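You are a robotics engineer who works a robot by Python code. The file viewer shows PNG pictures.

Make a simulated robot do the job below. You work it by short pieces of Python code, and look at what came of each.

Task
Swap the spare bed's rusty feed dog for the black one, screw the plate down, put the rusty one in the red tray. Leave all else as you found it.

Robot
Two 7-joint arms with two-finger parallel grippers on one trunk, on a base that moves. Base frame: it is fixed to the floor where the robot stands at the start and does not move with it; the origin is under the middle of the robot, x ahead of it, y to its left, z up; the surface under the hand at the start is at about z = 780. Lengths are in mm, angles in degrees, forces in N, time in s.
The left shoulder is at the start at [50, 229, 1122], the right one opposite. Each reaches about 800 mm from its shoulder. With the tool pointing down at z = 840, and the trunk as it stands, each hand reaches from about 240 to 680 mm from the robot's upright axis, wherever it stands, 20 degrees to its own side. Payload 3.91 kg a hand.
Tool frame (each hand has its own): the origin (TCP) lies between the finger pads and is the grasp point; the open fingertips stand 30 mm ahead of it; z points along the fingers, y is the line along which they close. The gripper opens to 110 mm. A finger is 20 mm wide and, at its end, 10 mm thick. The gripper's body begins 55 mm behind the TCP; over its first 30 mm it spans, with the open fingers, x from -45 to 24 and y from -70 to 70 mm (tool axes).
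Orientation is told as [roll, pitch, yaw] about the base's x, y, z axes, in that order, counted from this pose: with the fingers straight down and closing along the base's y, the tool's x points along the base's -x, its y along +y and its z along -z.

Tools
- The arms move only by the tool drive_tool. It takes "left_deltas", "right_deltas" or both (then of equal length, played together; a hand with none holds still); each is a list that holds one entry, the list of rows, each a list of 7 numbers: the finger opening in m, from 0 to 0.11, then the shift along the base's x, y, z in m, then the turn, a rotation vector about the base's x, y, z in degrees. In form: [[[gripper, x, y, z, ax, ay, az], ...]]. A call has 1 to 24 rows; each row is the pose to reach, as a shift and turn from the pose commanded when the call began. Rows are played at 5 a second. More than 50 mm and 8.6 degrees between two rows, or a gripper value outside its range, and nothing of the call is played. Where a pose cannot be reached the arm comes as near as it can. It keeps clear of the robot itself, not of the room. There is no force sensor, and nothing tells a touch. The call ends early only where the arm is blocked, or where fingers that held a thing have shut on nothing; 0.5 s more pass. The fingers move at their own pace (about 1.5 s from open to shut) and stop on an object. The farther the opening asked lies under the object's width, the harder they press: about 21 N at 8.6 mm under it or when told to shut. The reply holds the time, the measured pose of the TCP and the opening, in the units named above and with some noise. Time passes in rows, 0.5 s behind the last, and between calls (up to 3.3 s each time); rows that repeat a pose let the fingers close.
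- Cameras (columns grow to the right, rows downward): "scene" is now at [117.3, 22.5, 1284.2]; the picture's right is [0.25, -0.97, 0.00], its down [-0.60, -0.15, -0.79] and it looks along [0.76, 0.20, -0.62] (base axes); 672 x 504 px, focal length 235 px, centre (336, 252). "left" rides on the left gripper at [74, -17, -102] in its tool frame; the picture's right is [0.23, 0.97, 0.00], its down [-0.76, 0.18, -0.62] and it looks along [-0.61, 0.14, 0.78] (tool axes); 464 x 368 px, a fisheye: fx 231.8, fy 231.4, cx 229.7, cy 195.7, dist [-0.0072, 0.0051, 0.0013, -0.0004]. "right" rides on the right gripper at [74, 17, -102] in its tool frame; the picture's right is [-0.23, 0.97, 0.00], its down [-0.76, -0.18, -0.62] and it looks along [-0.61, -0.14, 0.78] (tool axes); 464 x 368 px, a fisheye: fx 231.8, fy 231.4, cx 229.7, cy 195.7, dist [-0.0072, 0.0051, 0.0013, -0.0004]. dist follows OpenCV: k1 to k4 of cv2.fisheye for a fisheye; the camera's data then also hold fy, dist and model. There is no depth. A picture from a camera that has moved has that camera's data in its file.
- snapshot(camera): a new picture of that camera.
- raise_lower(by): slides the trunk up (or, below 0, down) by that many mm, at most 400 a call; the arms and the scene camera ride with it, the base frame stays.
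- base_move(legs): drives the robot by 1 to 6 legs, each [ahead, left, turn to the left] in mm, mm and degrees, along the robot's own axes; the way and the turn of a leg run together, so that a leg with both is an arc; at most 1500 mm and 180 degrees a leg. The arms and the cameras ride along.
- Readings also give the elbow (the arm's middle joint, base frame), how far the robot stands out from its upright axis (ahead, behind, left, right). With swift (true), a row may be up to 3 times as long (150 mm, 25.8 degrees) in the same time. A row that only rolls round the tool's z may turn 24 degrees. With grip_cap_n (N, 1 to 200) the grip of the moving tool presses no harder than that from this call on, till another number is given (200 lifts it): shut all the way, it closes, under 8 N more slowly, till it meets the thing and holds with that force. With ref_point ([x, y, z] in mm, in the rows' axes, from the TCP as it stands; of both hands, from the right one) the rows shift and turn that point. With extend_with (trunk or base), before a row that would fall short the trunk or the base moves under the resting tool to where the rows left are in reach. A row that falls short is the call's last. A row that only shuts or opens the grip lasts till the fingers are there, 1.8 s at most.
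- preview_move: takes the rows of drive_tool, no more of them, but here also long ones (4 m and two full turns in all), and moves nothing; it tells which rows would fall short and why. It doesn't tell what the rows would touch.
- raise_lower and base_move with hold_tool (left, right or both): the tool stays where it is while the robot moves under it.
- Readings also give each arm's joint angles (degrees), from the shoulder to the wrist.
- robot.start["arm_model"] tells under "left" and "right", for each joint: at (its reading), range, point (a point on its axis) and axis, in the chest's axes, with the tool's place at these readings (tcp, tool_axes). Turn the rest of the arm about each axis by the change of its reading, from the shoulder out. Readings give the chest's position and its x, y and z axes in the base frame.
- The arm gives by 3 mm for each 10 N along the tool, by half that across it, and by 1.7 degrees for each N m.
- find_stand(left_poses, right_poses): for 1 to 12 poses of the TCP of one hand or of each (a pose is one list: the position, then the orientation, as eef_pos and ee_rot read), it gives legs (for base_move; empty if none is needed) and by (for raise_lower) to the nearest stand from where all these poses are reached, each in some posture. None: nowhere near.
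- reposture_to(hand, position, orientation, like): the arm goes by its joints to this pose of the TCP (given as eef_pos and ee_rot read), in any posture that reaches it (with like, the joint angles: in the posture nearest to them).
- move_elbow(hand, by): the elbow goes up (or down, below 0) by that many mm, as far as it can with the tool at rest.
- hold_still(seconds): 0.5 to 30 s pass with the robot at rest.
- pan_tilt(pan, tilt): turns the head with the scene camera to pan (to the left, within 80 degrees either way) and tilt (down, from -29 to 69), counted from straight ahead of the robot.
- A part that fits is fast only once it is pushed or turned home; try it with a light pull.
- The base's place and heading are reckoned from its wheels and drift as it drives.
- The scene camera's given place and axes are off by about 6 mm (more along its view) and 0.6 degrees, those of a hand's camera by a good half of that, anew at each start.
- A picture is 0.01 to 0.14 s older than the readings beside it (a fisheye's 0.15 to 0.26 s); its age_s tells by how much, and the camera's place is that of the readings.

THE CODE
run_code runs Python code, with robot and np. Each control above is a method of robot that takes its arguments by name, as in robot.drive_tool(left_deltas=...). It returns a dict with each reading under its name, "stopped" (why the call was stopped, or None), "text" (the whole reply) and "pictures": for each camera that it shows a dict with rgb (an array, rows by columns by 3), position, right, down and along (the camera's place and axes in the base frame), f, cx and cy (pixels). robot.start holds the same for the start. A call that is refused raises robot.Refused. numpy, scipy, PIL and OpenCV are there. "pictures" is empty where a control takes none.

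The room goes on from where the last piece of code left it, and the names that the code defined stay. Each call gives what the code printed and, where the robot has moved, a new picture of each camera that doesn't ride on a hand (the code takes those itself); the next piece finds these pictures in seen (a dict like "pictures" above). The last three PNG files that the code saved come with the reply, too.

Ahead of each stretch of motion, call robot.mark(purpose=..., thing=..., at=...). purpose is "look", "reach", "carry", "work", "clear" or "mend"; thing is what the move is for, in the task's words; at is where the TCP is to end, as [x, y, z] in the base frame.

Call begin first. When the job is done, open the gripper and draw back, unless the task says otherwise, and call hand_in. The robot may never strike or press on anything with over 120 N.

Request:
begin()

```text
The code runs in /workdir/runs/start0.
time: 0.0
left_eef_pos: [490.2, 228.7, 871.3]
left_ee_rot: [0.0, 0.0, 0.0]
left_finger_gap: 109.9
left_joint angles: [46.1, 31.0, -35.2, 94.2, 51.4, -115.2, 35.9]
left_elbow: [256.0, 375.5, 946.3]
right_eef_pos: [475.3, -71.9, 1029.4]
right_ee_rot: [0.0, 0.1, -0.2]
right_finger_gap: 110.1
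right_joint angles: [100.5, 23.8, -86.5, 88.9, -80.5, 97.8, -113.9]
right_elbow: [335.8, -334.6, 1176.7]
trunk travel left (down, up): [-342.0, 161.0]
robot x, y, heading: [3.2, 0.5, -0.1]
stands out: [538.0, 295.0, 452.0, 397.0]
chest position: [0.3, -0.0, 1122.5]
chest axes: [[1.0, 0.0, 0.0], [0.0, 1.0, 0.0], [0.0, 0.0, 1.0]]
head pan, tilt: [14.4, 38.1]
at 0 s; pictures: scene
```

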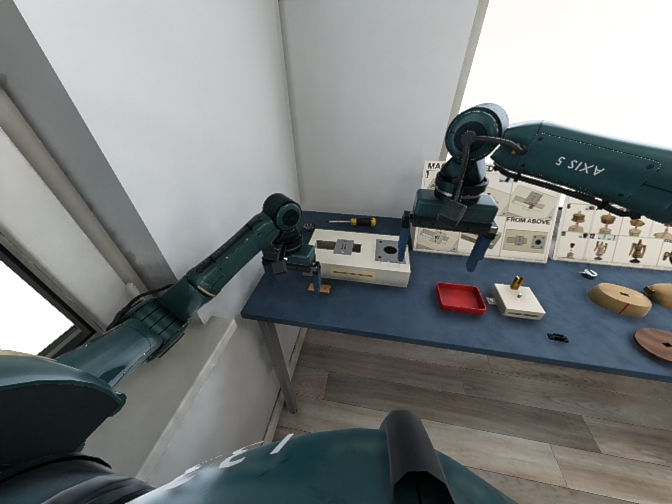

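```python
from PIL import Image
import cv2, json
print(robot.start.keys())
print(robot.start['arm_model'])
def save(p,name,scale=2,crop=None):
    im=Image.fromarray(p['rgb'])
    if crop: im=im.crop(crop)
    im=im.resize((int(im.width*scale),int(im.height*scale)),Image.LANCZOS)
    im.save(name)
S={}
for c in ['scene','left','right']:
    r=robot.snapshot(camera=c)
    S[c]=r['pictures'][c]
    print({k:v for k,v in S[c].items() if k!='rgb'})
save(S['scene'],'s.png',4,(230,140,672,390))
save(S['left'],'l.png',2.5)
save(S['right'],'r.png',2.5)
```

```text
dict_keys(['stopped', 'text', 'time', 'left_eef_pos', 'left_ee_rot', 'left_finger_gap', 'left_joint angles', 'left_elbow', 'right_eef_pos', 'right_ee_rot', 'right_finger_gap', 'right_joint angles', 'right_elbow', 'trunk travel left (down, up)', 'robot x, y, heading', 'stands out', 'chest position', 'chest axes', 'head pan, tilt', 'pictures', 'arm_model'])
{'left': {'at': [46.08, 30.96, -35.2, 94.18, 51.35, -115.17, 35.88], 'range': [[-66.0, 170.0], [-23.0, 147.0], [-147.0, 147.0], [2.0, 144.0], [-164.0, 164.0], [-115.0, 115.0], [-172.0, 172.0]], 'point': [[50.0, 164.6, 0.0], [50.0, 229.0, 0.0], [107.4, 276.8, -55.3], [257.1, 378.6, -176.7], [341.0, 337.2, -147.2], [490.6, 229.0, -60.5], [490.5, 229.0, -115.5]], 'axis': [[0.0, -1.0, 0.0], [0.6936, 0.0, 0.7203], [-0.6177, -0.5145, 0.5948], [-0.097, -0.7007, -0.7069], [-0.7334, 0.5305, -0.4252], [-0.5861, -0.8102, 0.0001], [0.0001, 0.0, 1.0]], 'slides': [False, False, False, False, False, False, False], 'tcp': [490.5, 229.0, -250.5], 'tool_axes': [[-1.0, 0.0, 0.0001], [0.0, 1.0, 0.0], [-0.0001, 0.0, -1.0]]}, 'right': {'at': [100.46, 23.83, -86.49, 88.92, -80.5, 97.84, -113.89], 'range': [[-66.0, 170.0], [-23.0, 147.0], [-147.0, 147.0], [2.0, 144.0], [-164.0, 164.0], [-115.0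, 115.0], [-172.0, 172.0]], 'point': [[50.0, -164.6, 0.0], [50.0, -229.0, 0.0], [133.7, -266.6, 15.4], [336.6, -336.0, 54.1], [393.0, -257.5, 70.5], [475.1, -72.9, 98.4], [475.1, -72.8, 43.4]], 'axis': [[0.0, -1.0, 0.0], [0.1815, 0.0, -0.9834], [0.8995, -0.4041, 0.1661], [-0.2055, -0.056, 0.977], [0.4024, 0.9052, 0.1366], [-0.9138, 0.4062, -0.0001], [0.0001, 0.0001, -1.0]], 'slides': [False, False, False, False, False, False, False], 'tcp': [475.1, -72.8, -91.6], 'tool_axes': [[-1.0, 0.0013, -0.0001], [0.0013, 1.0, 0.0001], [0.0001, 0.0001, -1.0]]}}
{'position': array([ 117.3,   22.5, 1284.2]), 'right': array([ 0.2481, -0.9687,  0.    ]), 'down': array([-0.5974, -0.153 , -0.7872]), 'along': array([ 0.7626,  0.1953, -0.6166]), 'f': 235.1, 'cx': 336.0, 'cy': 252.0, 'age_s': 0.025}
{'position': array([418.9, 211.3, 974.6]), 'right': array([-0.2262,  0.9741, -0.001 ]), 'down': array([0.7628, 0.1778, 0.6217]), 'along': array([ 0.6057,  0.1399, -0.7832]), 'f': 231.8, 'cx': 229.7, 'cy': 195.7, 'fy': 231.4, 'dist': array([-0.0072,  0.0051,  0.0013, -0.0004]), 'model': 'fisheye', 'age_s': 0.182}
{'position': array([ 401.5,  -55.7, 1132.5]), 'right': array([ 2.291e-01,  9.735e-01, -6.000e-04]), 'down': array([ 0.7612, -0.1787,  0.6234]), 'along': array([ 0.6066, -0.1433, -0.782 ]), 'f': 231.8, 'cx': 229.7, 'cy': 195.7, 'fy': 231.4, 'dist': array([-0.0072,  0.0051,  0.0013, -0.0004]), 'model': 'fisheye', 'age_s': 0.215}
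at 0 s; pictures: s.png, l.png, r.png
```

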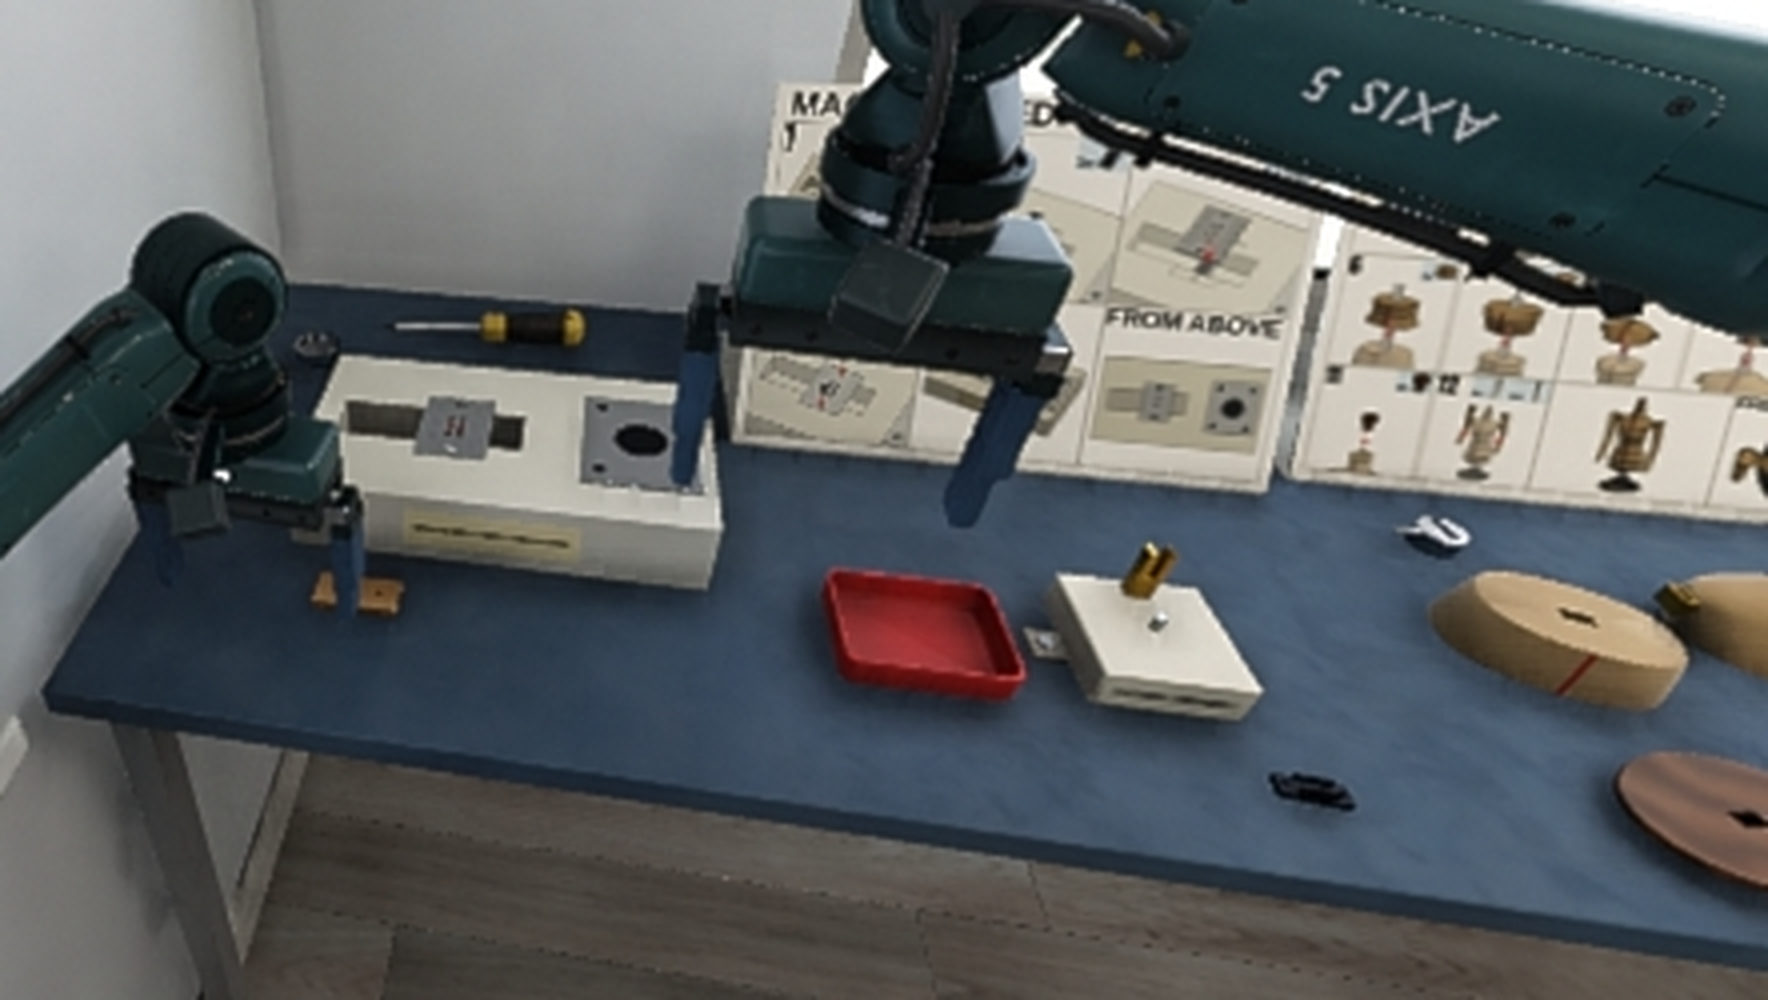

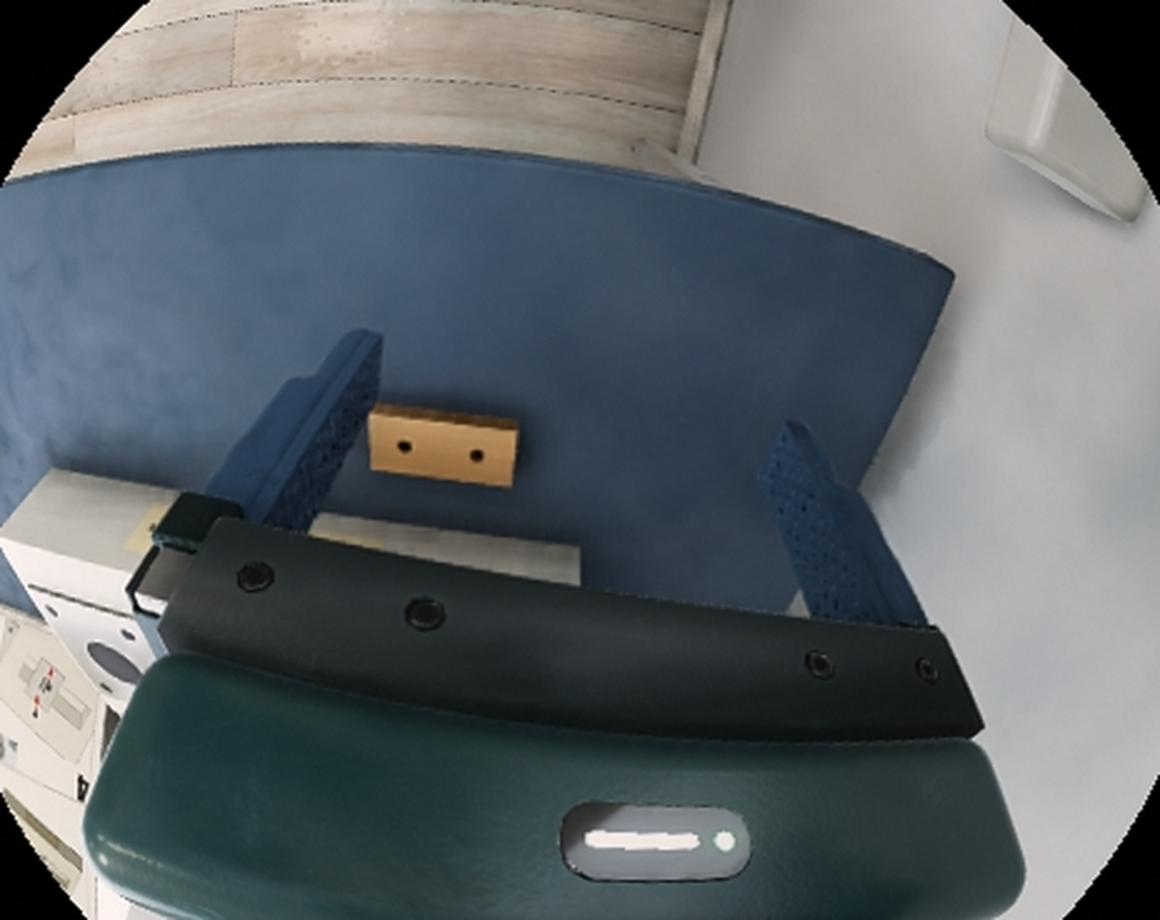

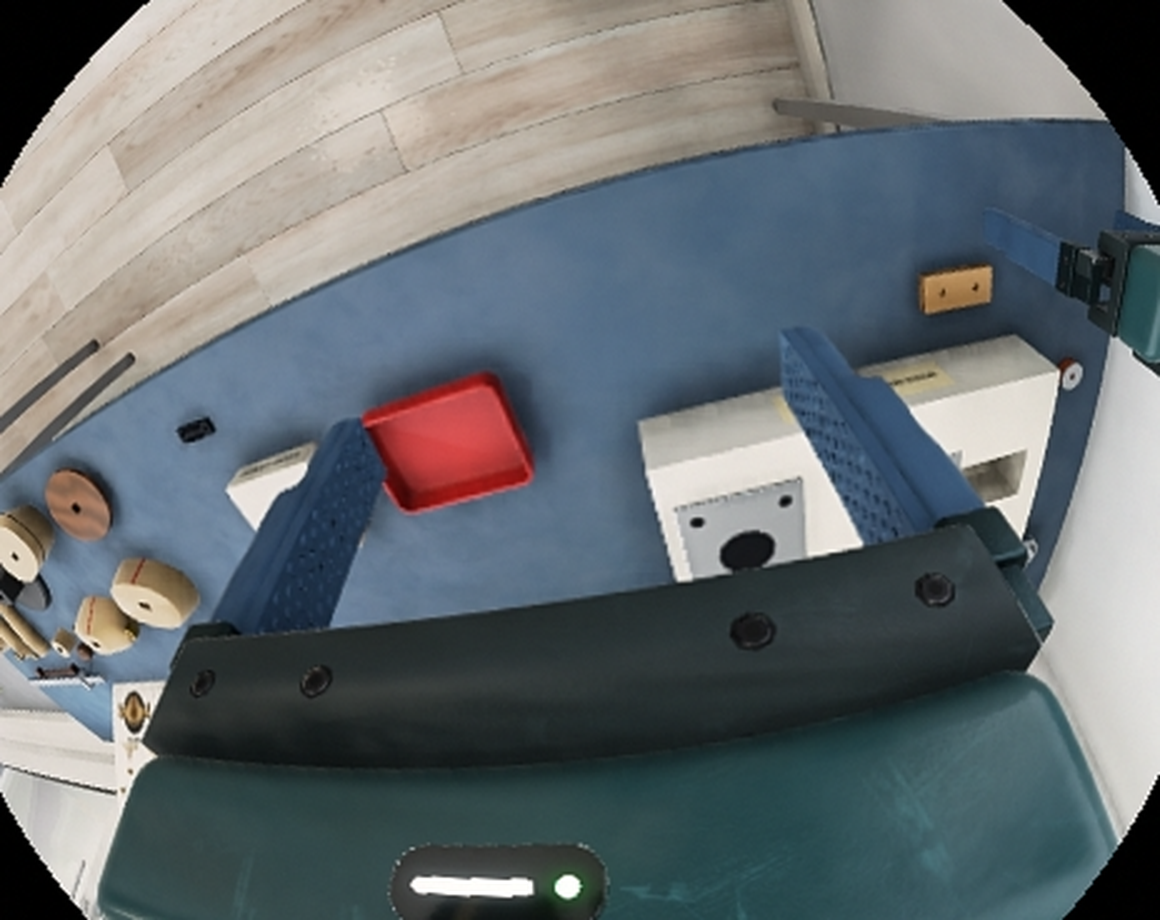

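```python
from scipy.spatial.transform import Rotation as Rot
def ray(p,u,v):
    if p.get('model')=='fisheye':
        x=(u-p['cx'])/p['f']; y=(v-p['cy'])/p['fy']
        td=np.hypot(x,y); th=td; k=p['dist']
        for _ in range(20):
            th=td/(1+k[0]*th**2+k[1]*th**4+k[2]*th**6+k[3]*th**8)
        s=np.sin(th)/max(td,1e-9)
        d=np.array([x*s,y*s,np.cos(th)])
    else:
        d=np.array([(u-p['cx'])/p['f'],(v-p['cy'])/p['f'],1.0])
    w=d[0]*np.array(p['right'])+d[1]*np.array(p['down'])+d[2]*np.array(p['along'])
    return w/np.linalg.norm(w)
def onz(p,u,v,z):
    d=ray(p,u,v); o=np.array(p['position']); return o+d*(z-o[2])/d[2]
def proj(p,P):
    P=np.asarray(P,float); q=P-np.array(p['position'])
    x=q@np.array(p['right']); y=q@np.array(p['down']); z=q@np.array(p['along'])
    if p.get('model')=='fisheye':
        r=np.hypot(x,y); th=np.arctan2(r,z); k=p['dist']
        td=th*(1+k[0]*th**2+k[1]*th**4+k[2]*th**6+k[3]*th**8)
        s=td/np.maximum(r,1e-9)
        return np.stack([p['cx']+p['f']*x*s,p['cy']+p['fy']*y*s],-1)
    return np.stack([p['cx']+p['f']*x/z,p['cy']+p['f']*y/z],-1)
def tri(obs):
    A=np.zeros((3,3)); b=np.zeros(3)
    for p,u,v in obs:
        d=ray(p,u,v); M=np.eye(3)-np.outer(d,d); A+=M; b+=M@np.array(p['position'])
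    X=np.linalg.solve(A,b)
    return X,[np.round(proj(p,X)-[u,v],1) for p,u,v in obs]
def snap(c,n=6):
    ps=[robot.snapshot(camera=c)['pictures'][c] for _ in range(n)]
    p=dict(ps[0])
    p['rgbf']=np.mean([q['rgb'].astype(np.float32) for q in ps],0)
    p['rgb']=np.clip(p['rgbf']+.5,0,255).astype(np.uint8)
    for k in ['position','right','down','along']:
        p[k]=np.mean([q[k] for q in ps],0)
    return p
from PIL import ImageDraw
def zoom(p,name,box,scale=8,grid=10,gamma=1.0,pts=None):
    x0,y0,x1,y1=box
    a=p['rgb']
    if gamma!=1: a=(255*(a/255.)**gamma).astype(np.uint8)
    im=Image.fromarray(a).crop(box).resize((int((x1-x0)*scale),int((y1-y0)*scale)),Image.BICUBIC)
    d=ImageDraw.Draw(im)
    if grid:
        for x in range((x0//grid+1)*grid,x1,grid):
            X=(x-x0+.5)*scale; d.line([(X,0),(X,8)],fill=(255,255,0)); d.text((X-8,9),str(x),fill=(255,0,255))
        for y in range((y0//grid+1)*grid,y1,grid):
            Y=(y-y0+.5)*scale; d.line([(0,Y),(8,Y)],fill=(255,255,0)); d.text((10,Y-5),str(y),fill=(255,0,255))
    if pts is not None:
        for u,v in np.reshape(proj(p,pts),(-1,2)):
            X=(u-x0+.5)*scale;Y=(v-y0+.5)*scale
            d.ellipse([X-2,Y-2,X+2,Y+2],fill=(0,255,0))
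    im.save(name)
s0=snap('scene',8); r0=snap('right',8); l0=snap('left',8)
zoom(s0,'a.png',(295,205,425,305),10)
zoom(s0,'b.png',(425,255,605,355),8)
zoom(s0,'c.png',(405,150,565,270),8)
for n,(u,v,z) in dict(wood=(320,288,785),plate=(344,246,835),tray=(461,298,785),brass=(517,284,820),dog=(558,337,783),edgeL=(242,313,780),edgeR=(672,376,780),bedFR=(407,287,780)).items():
    print(n,onz(s0,u,v,z).round())
```

```text
wood [560. 184. 785.]
plate [709. 148. 835.]
tray [ 621. -204.  785.]
brass [ 677. -344.  820.]
dog [ 552. -408.  783.]
edgeL [430. 356. 780.]
edgeR [ 509. -598.  780.]
bedFR [632. -60. 780.]
at 0 s; pictures: a.png, b.png, c.png
```

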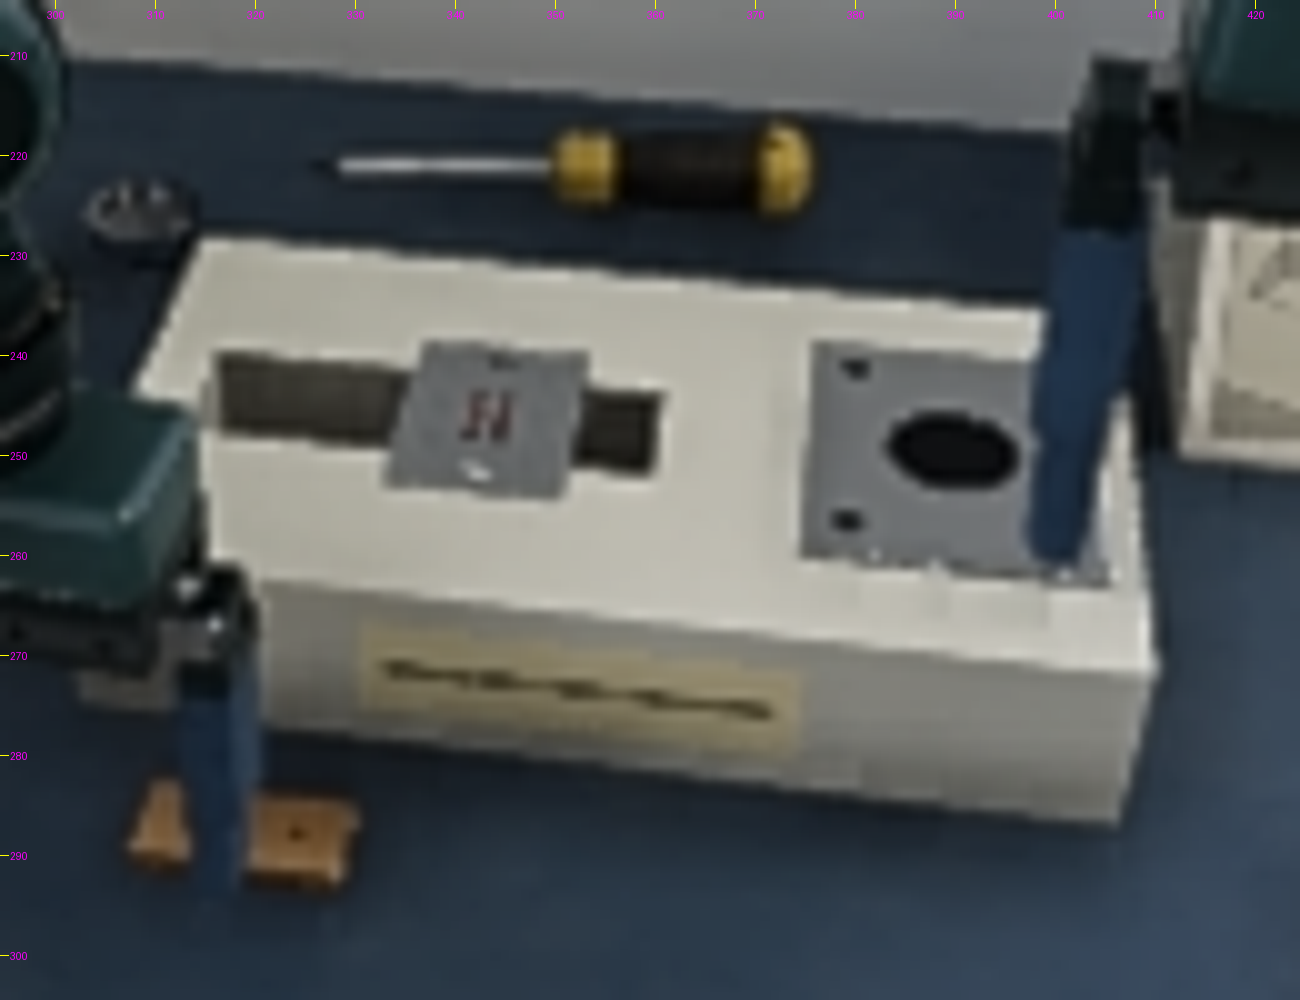

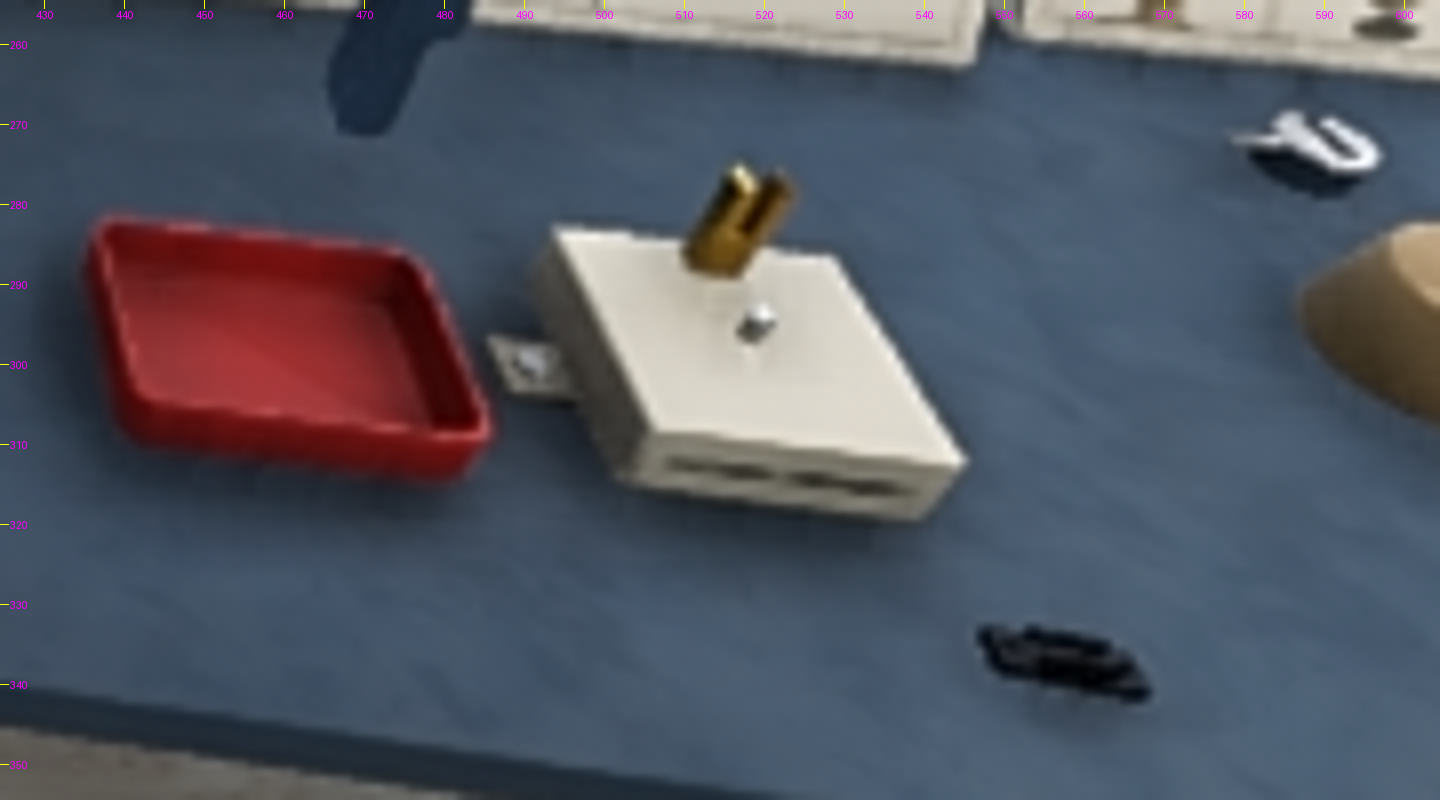

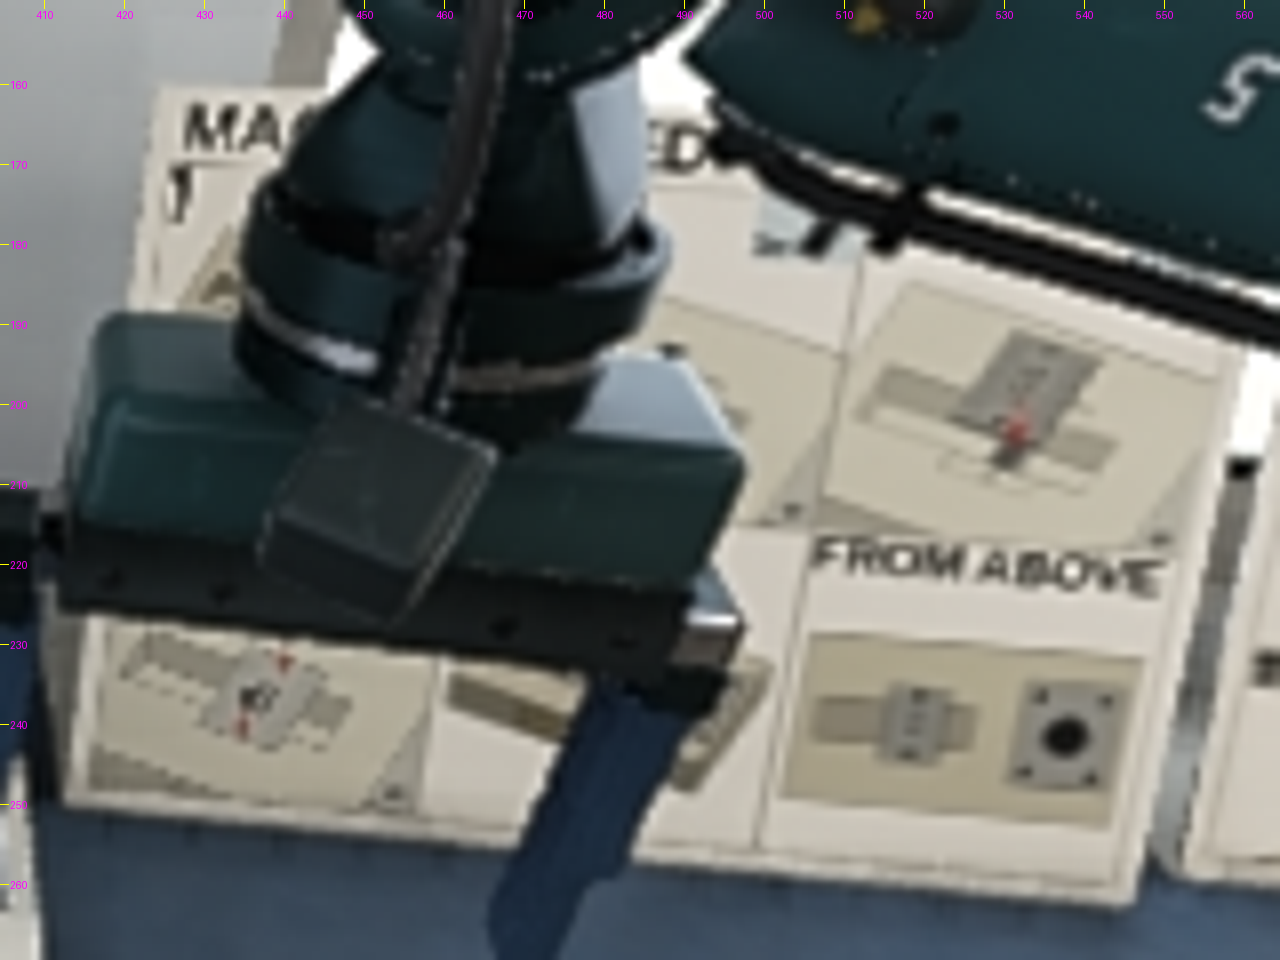

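```python
zoom(s0,'a.png',(0,180,340,504),4,grid=20,gamma=0.7)
zoom(r0,'b.png',(240,80,464,250),6)
zoom(r0,'c.png',(50,135,230,235),8)
for n,(u,v,z) in dict(tip=(325.5,221,790),butt=(376,221.5,794),h0=(350,221,794),wall1=(305,335,0),wall2=(270,435,0),leg=(294,412,0),backL=(300,210,780),back2=(400,218,780),cardL=(412,250,780),cardR=(546,262.5,780),bedFL=(302,275,780),bedFR=(406.5,287,780)).items():
    print(n,onz(s0,u,v,z).round())
```

```text
tip [917. 272. 790.]
butt [958.  70. 794.]
h0 [936. 173. 794.]
wall1 [862. 409.   0.]
wall2 [355. 386.   0.]
leg [465. 317.   0.]
backL [998. 415. 780.]
back2 [1036.  -24.  780.]
cardL [818. -74. 780.]
cardR [ 858. -501.  780.]
bedFL [603. 255. 780.]
bedFR [631. -59. 780.]
at 0 s; pictures: a.png, b.png, c.png
```

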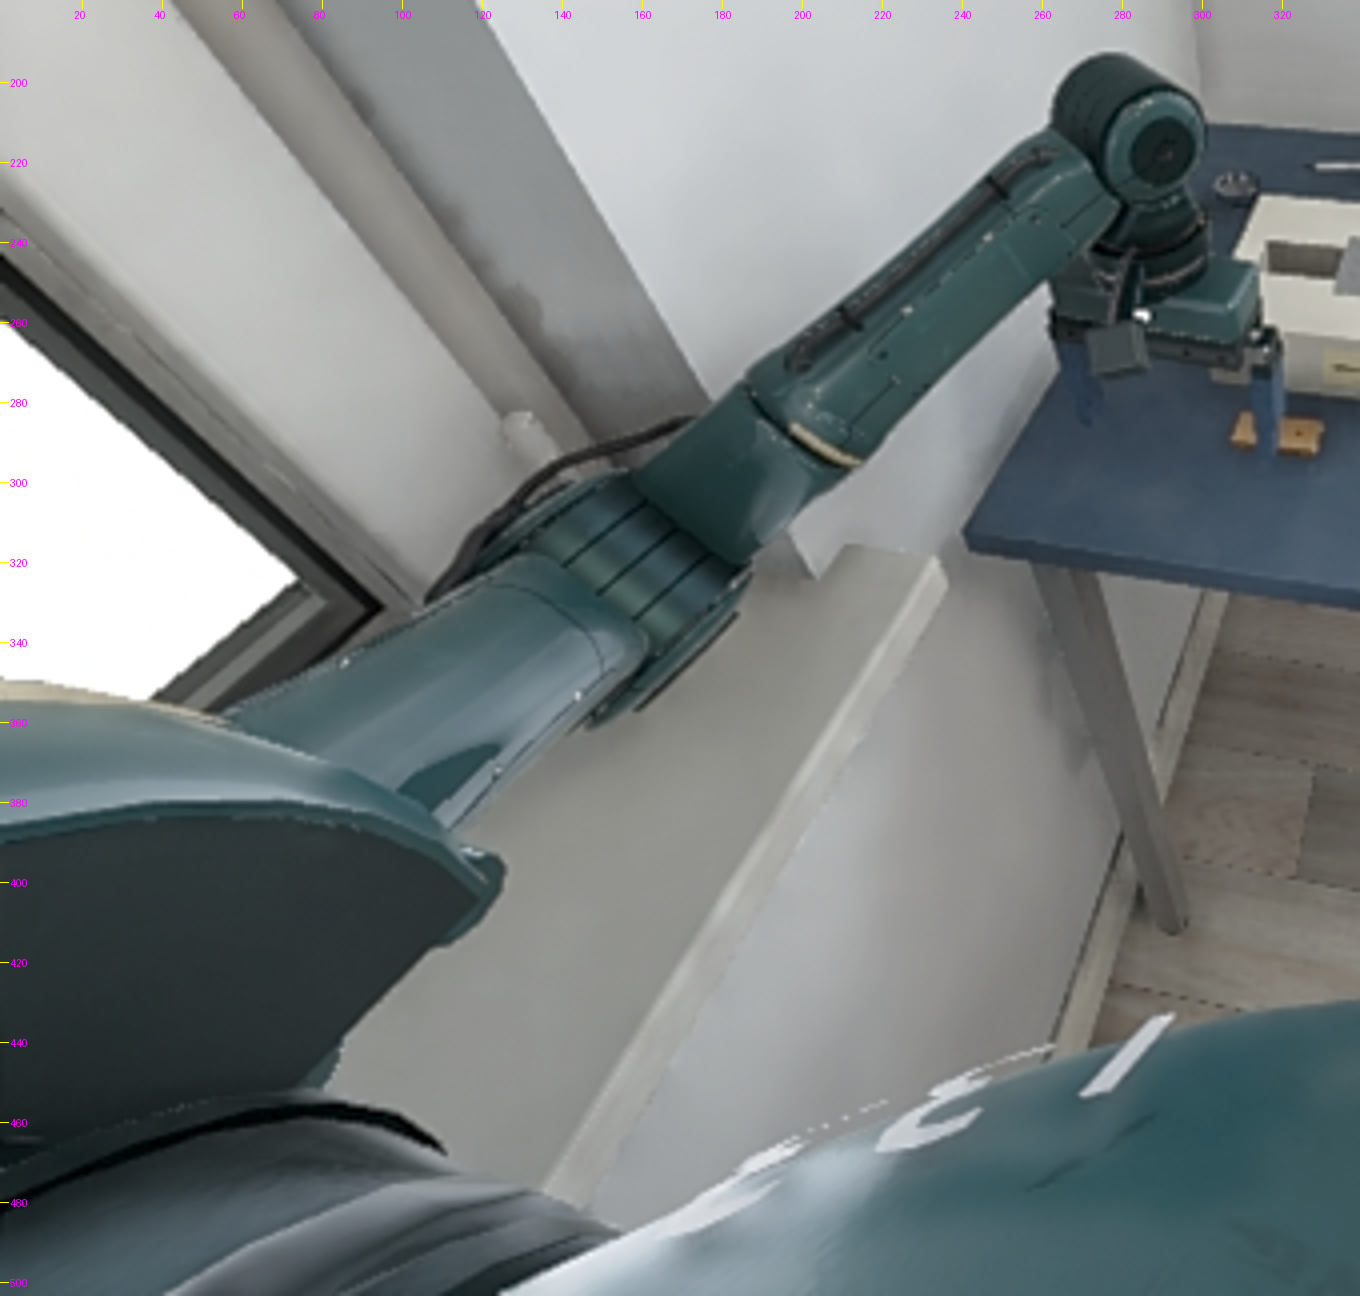

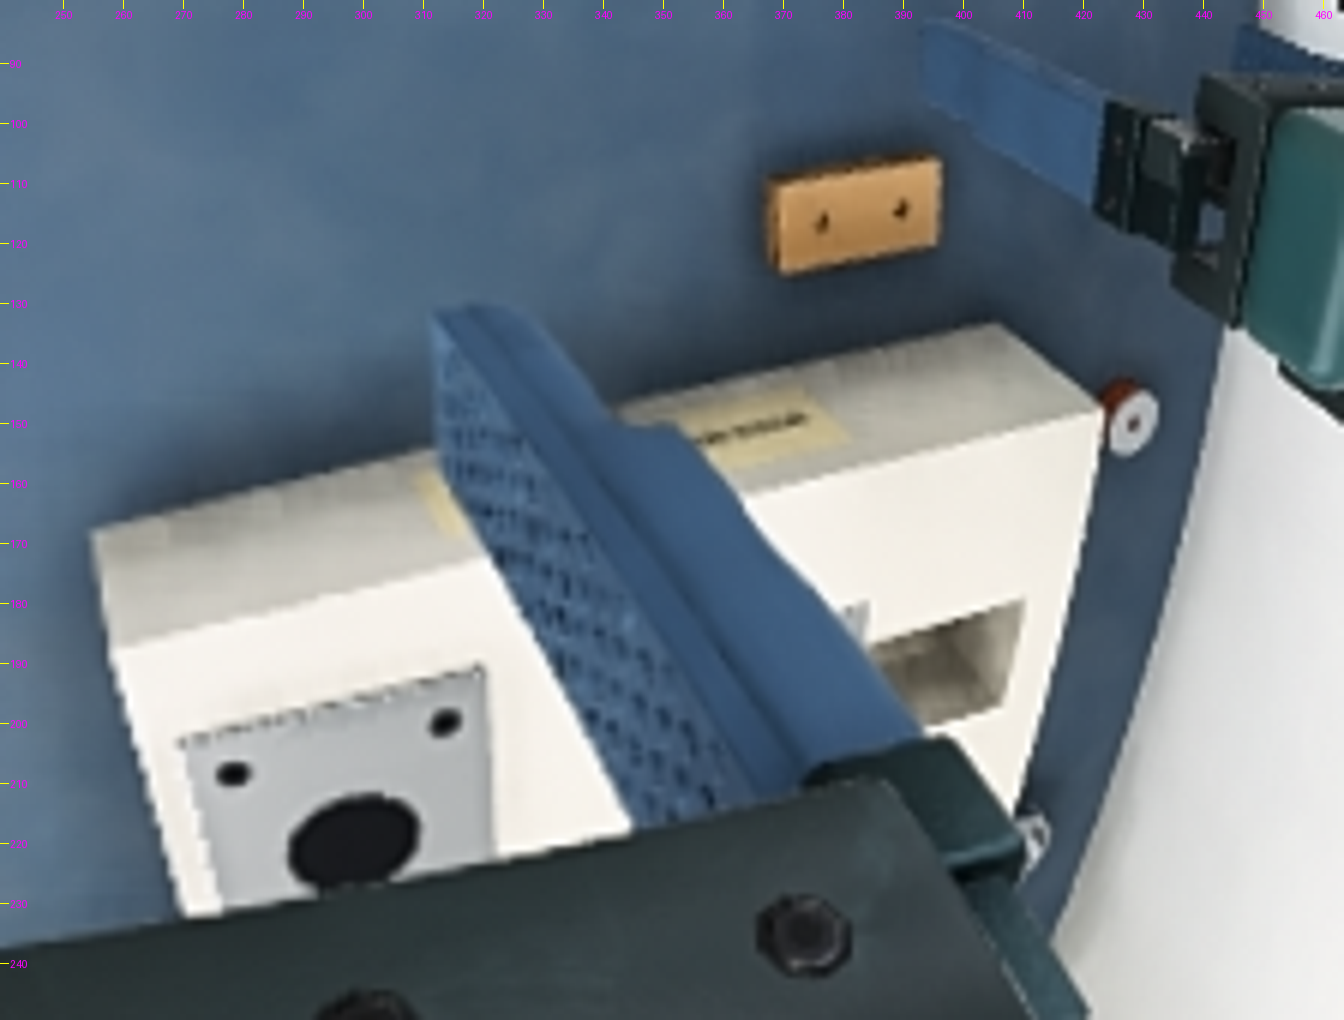

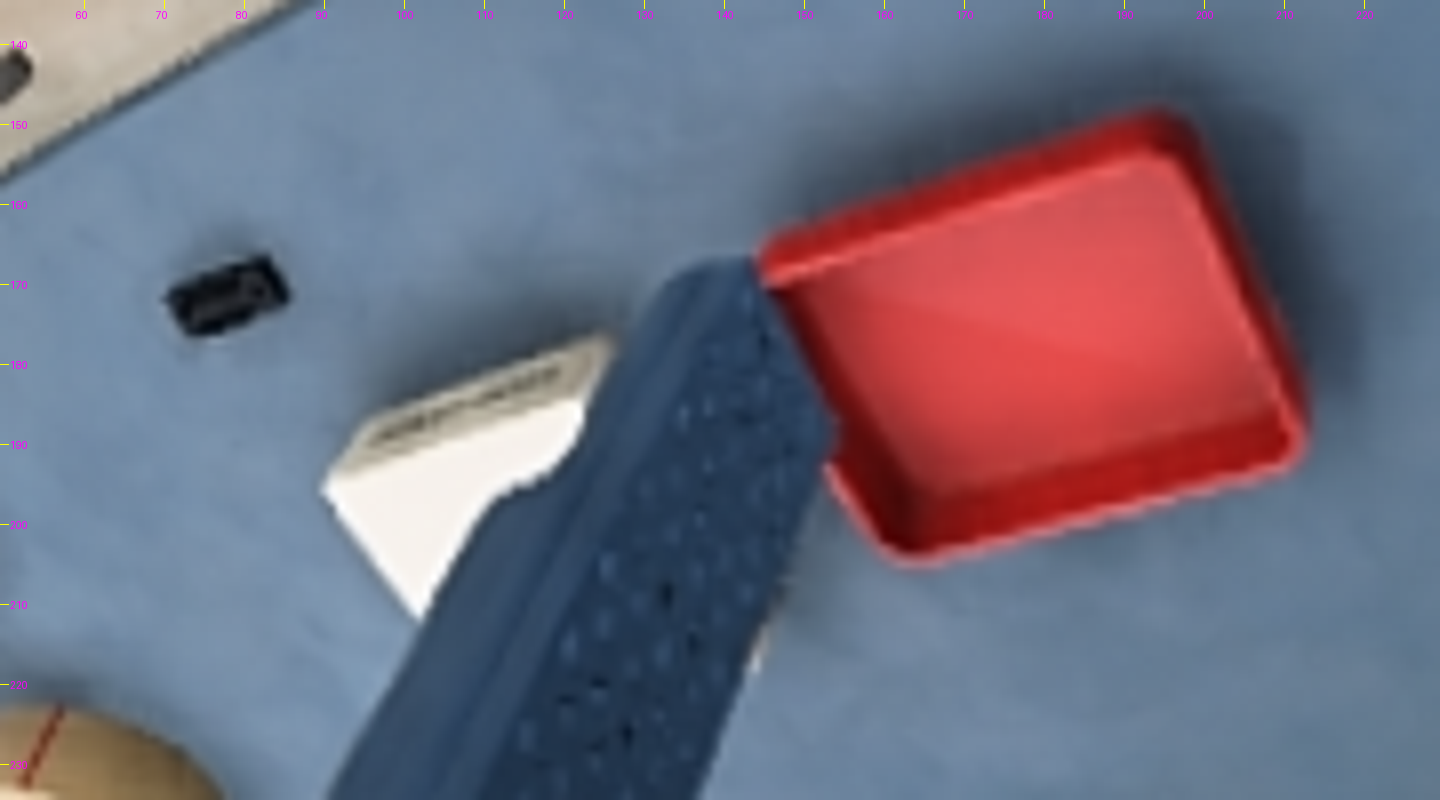

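```python
AM=robot.start['arm_model']
R0=np.diag([-1.,1,-1])
def rpy2R(rpy): return Rot.from_euler('xyz',rpy,degrees=True).as_matrix()@R0
def R2rpy(R): return Rot.from_matrix(R@R0.T).as_euler('xyz',degrees=True)
def fk(h,q):
    m=AM[h]; R=np.eye(3); t=np.zeros(3); pts=[]; axs=[]
    for i in range(7):
        a=np.array(m['axis'][i]); a=a/np.linalg.norm(a); p=np.array(m['point'][i])
        pts.append(R@p+t); axs.append(R@a)
        Ri=Rot.from_rotvec(a*np.radians(q[i]-m['at'][i])).as_matrix()
        t=R@(p-Ri@p)+t; R=R@Ri
    return R@np.array(m['tcp'])+t, R@np.array(m['tool_axes']).T, np.array(pts), np.array(axs)
for h in ['left','right']:
    P,R,pts,ax=fk(h,[0,0,0,2,0,0,0]); print(h,P.round(),R.round(2),pts.round(),ax.round(2))
# bed height
for z in [830,835,840,845]: print(z,onz(s0,410,271,z).round(), onz(r0,258.2,187.5,z).round())
print(onz(r0,254.5,167.8,780).round(), onz(r0,405.5,133,780).round())
print(tri([(s0,410,271),(r0,258.2,187.5)]), tri([(s0,406.5,287),(r0,254.5,167.8)]))
for z in [1000,1030,1060,1090]: print('cardTL',onz(s0,424.5,160,z).round())
def fs(**k):
    try:
        r=robot.find_stand(**k); print(r['text'])
    except Exception as e: print('ref',e)
fs(right_poses=[[942,145,812,0,0,100]])
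fs(left_poses=[[942,145,812,0,0,-80]])
fs(right_poses=[[942,145,812,0,0,100],[552,-408,812,0,0,90],[621,-204,830,0,0,0],[709,148,860,0,0,5]],left_poses=[[735,150,1020,0,0,0],[560,184,980,0,0,0]])
```

```text
left [  67.  229. -800.] [[-1.   -0.    0.03]
 [-0.    1.    0.  ]
 [-0.03  0.   -1.  ]] [[  50.  165.    0.]
 [  50.  229.    0.]
 [  50.  229.  -93.]
 [  70.  229. -310.]
 [  53.  229. -407.]
 [  60.  229. -611.]
 [  62.  229. -665.]] [[ 0.   -1.    0.  ]
 [ 1.    0.    0.  ]
 [-0.   -0.    1.  ]
 [-0.   -1.   -0.  ]
 [-0.03 -0.    1.  ]
 [ 0.   -1.   -0.  ]
 [-0.03 -0.    1.  ]]
right [  67. -229. -800.] [[-1.   -0.    0.03]
 [-0.    1.   -0.  ]
 [-0.03 -0.   -1.  ]] [[  50. -165.    0.]
 [  50. -229.    0.]
 [  50. -229.  -93.]
 [  70. -229. -310.]
 [  53. -229. -407.]
 [  60. -229. -610.]
 [  62. -229. -665.]] [[ 0.   -1.    0.  ]
 [-1.    0.    0.  ]
 [ 0.   -0.   -1.  ]
 [-0.   -1.    0.  ]
 [ 0.03 -0.   -1.  ]
 [ 0.   -1.    0.  ]
 [ 0.03 -0.   -1.  ]]
830 [646. -59. 830.] [630. -62. 830.]
835 [641. -58. 835.] [626. -62. 835.]
840 [635. -57. 840.] [623. -62. 840.]
845 [629. -56. 845.] [619. -62. 845.]
[623. -62. 780.] [600. 253. 780.]
(array([611.35100108, -57.57710059, 857.79659394]), [array([1.4, 0.9]), array([2.7, 0.7])]) (array([615.84303052, -59.25427749, 793.49666555]), [array([1. , 0.6]), array([1.8, 0.4])])
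cardTL [1121.  -78. 1000.]
cardTL [1015.  -68. 1030.]
cardTL [ 909.  -57. 1060.]
cardTL [ 803.  -46. 1090.]
legs: [[225.0, 0.0, 0.0], [0.0, 0.0, 90.0]]
by: -100.0
legs: [[225.0, 0.0, 0.0], [0.0, 0.0, -60.0]]
by: -100.0
legs: None
by: None
at 0 s; pictures: scene
```

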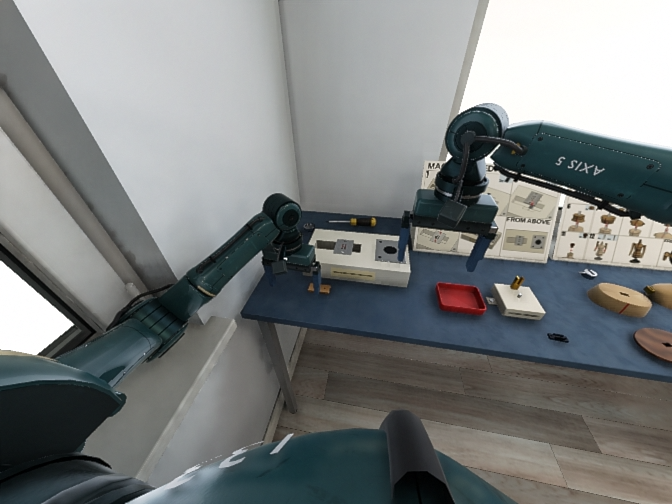

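```python
zoom(l0,'a.png',(0,140,250,260),6)
print(tri([(l0,161.3,178),(r0,376.5,116.5)]),tri([(l0,190.3,181.8),(r0,389.7,114.3)]))
print(tri([(l0,20.5,187.3),(r0,254.5,167.8)]),tri([(l0,231.5,218.3),(r0,405.5,133)]))
for x in [800,850,900,950,1000,1050]:
    print(x); fs(left_poses=[[x,100,1000,0,-30,0]],right_poses=[[x+20,-350,1000,0,-30,0]])
```

```text
(array([557.10706656, 172.3715295 , 785.94625957]), [array([-0.1, -0.9]), array([0.2, 0.5])]) (array([555.0540439 , 202.27364397, 786.32207456]), [array([-0.1, -0.9]), array([0.2, 0.4])])
(array([628.49887535, -62.28167205, 773.33399506]), [array([-0.1, -0.9]), array([0.3, 0.6])]) (array([602.27324629, 255.63776881, 778.05681078]), [array([-0.2, -0.8]), array([0.3, 0.4])])
800
legs: [[225.0, 0.0, 0.0]]
by: 0.0
850
legs: [[300.0, 0.0, 0.0]]
by: 0.0
900
legs: [[300.0, -75.0, 0.0]]
by: 0.0
950
legs: [[300.0, -150.0, 0.0]]
by: 0.0
1000
legs: [[300.0, -150.0, 0.0]]
by: 0.0
1050
legs: None
by: None
at 0 s; pictures: scene, a.png
```

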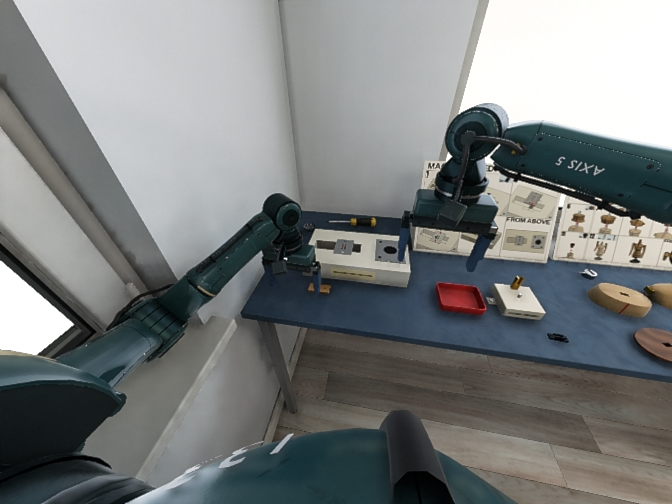

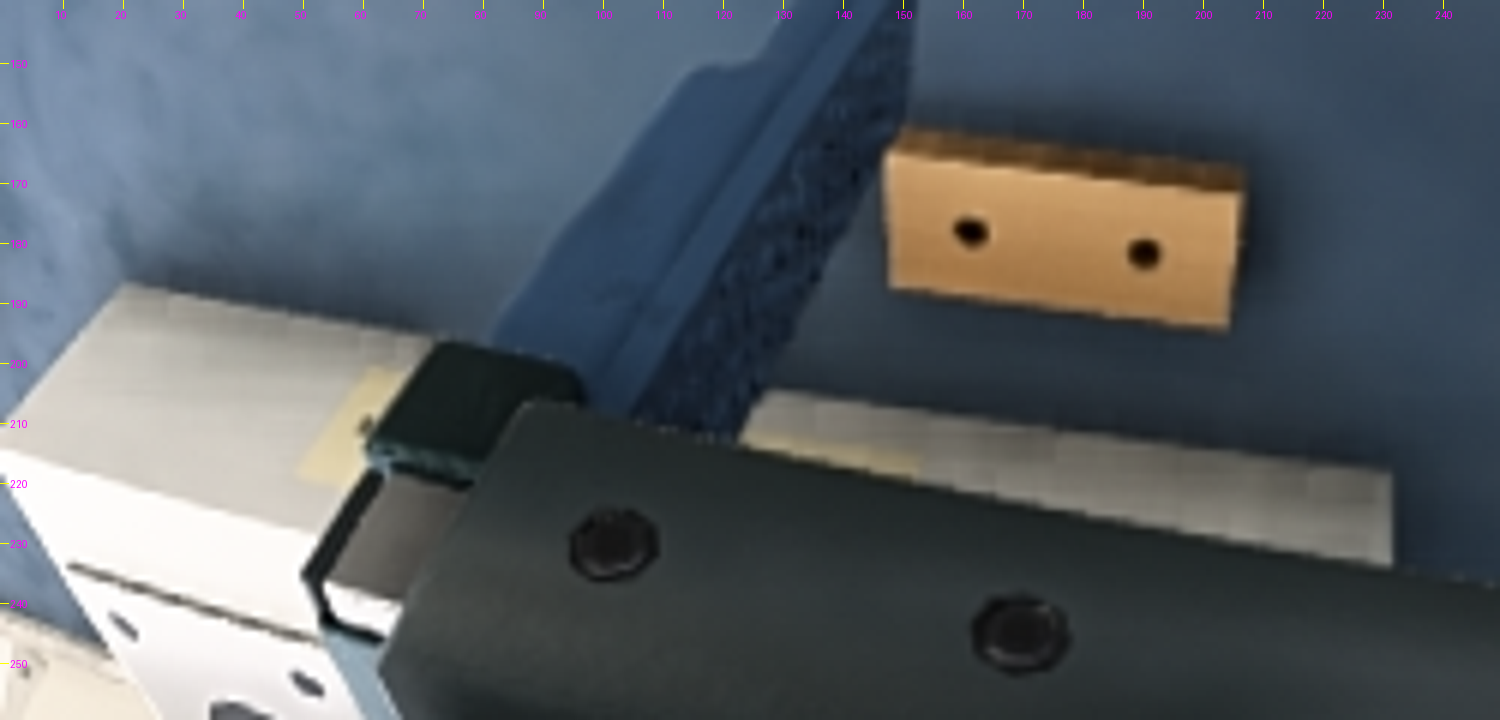

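```python
a=onz(s0,306.5,328.3,0); b=onz(s0,271.5,439.5,0); print(a,b)
print(onz(s0,300,327.5,70),onz(s0,262,440.8,70))
print('l0',onz(l0,700/2.5,165/2.5,70),onz(l0,732/2.5,2/2.5,70),onz(l0,680/2.5,150/2.5,0),onz(l0,710/2.5,2/2.5,0))
print('table left edge',onz(l0,955/2.5,272/2.5,780),onz(l0,860/2.5,490/2.5,780),onz(r0,443,135,780),onz(r0,415,236,780))
def onplane(p,u,v,P0,n):
    d=ray(p,u,v); o=np.array(p['position']); n=np.array(n,float); return o+d*((np.array(P0)-o)@n)/(d@n)
nw=np.array([-np.sin(np.radians(4.3)),np.cos(np.radians(4.3)),0]); W0=np.array([350,385,0.])
for uv in [(120,180),(177,279),(204,324),(212,316),(234,319),(299,205),(280,0)]:
    print(uv,onplane(s0,*uv,W0,nw).round())
r=robot.preview_move(left_deltas=[[[0.11,0,-0.05,0.1,0,0,0]]]); print(r['text'], r.keys())
```

```text
[908.93506807 415.96514689   0.        ] [342.35913947 372.38021662   0.        ]
[861.34947445 433.79538068  70.        ] [316.39005922 389.39292122  70.        ]
l0 [465.30421224 416.15387712  70.        ] [197.02603148 391.01881193  70.        ] [453.97807188 393.16047514   0.        ] [192.54784343 371.90267053   0.        ]
table left edge [429.91491993 366.3620185  780.        ] [539.46418722 376.47826695 780.        ] [615.58351013 376.82792658 780.        ] [963.00229836 404.05236365 780.        ]
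(120, 180) [ 347.  385. 1164.]
(177, 279) [346. 385. 977.]
(204, 324) [348. 385. 835.]
(212, 316) [374. 387. 829.]
(234, 319) [430. 391. 742.]
(299, 205) [1041.  437.  781.]
(280, 0) [1065.  439. 1444.]
every row is in reach dict_keys(['stopped', 'text', 'every row is in reach', 'pictures'])
at 0 s; pictures: scene
```

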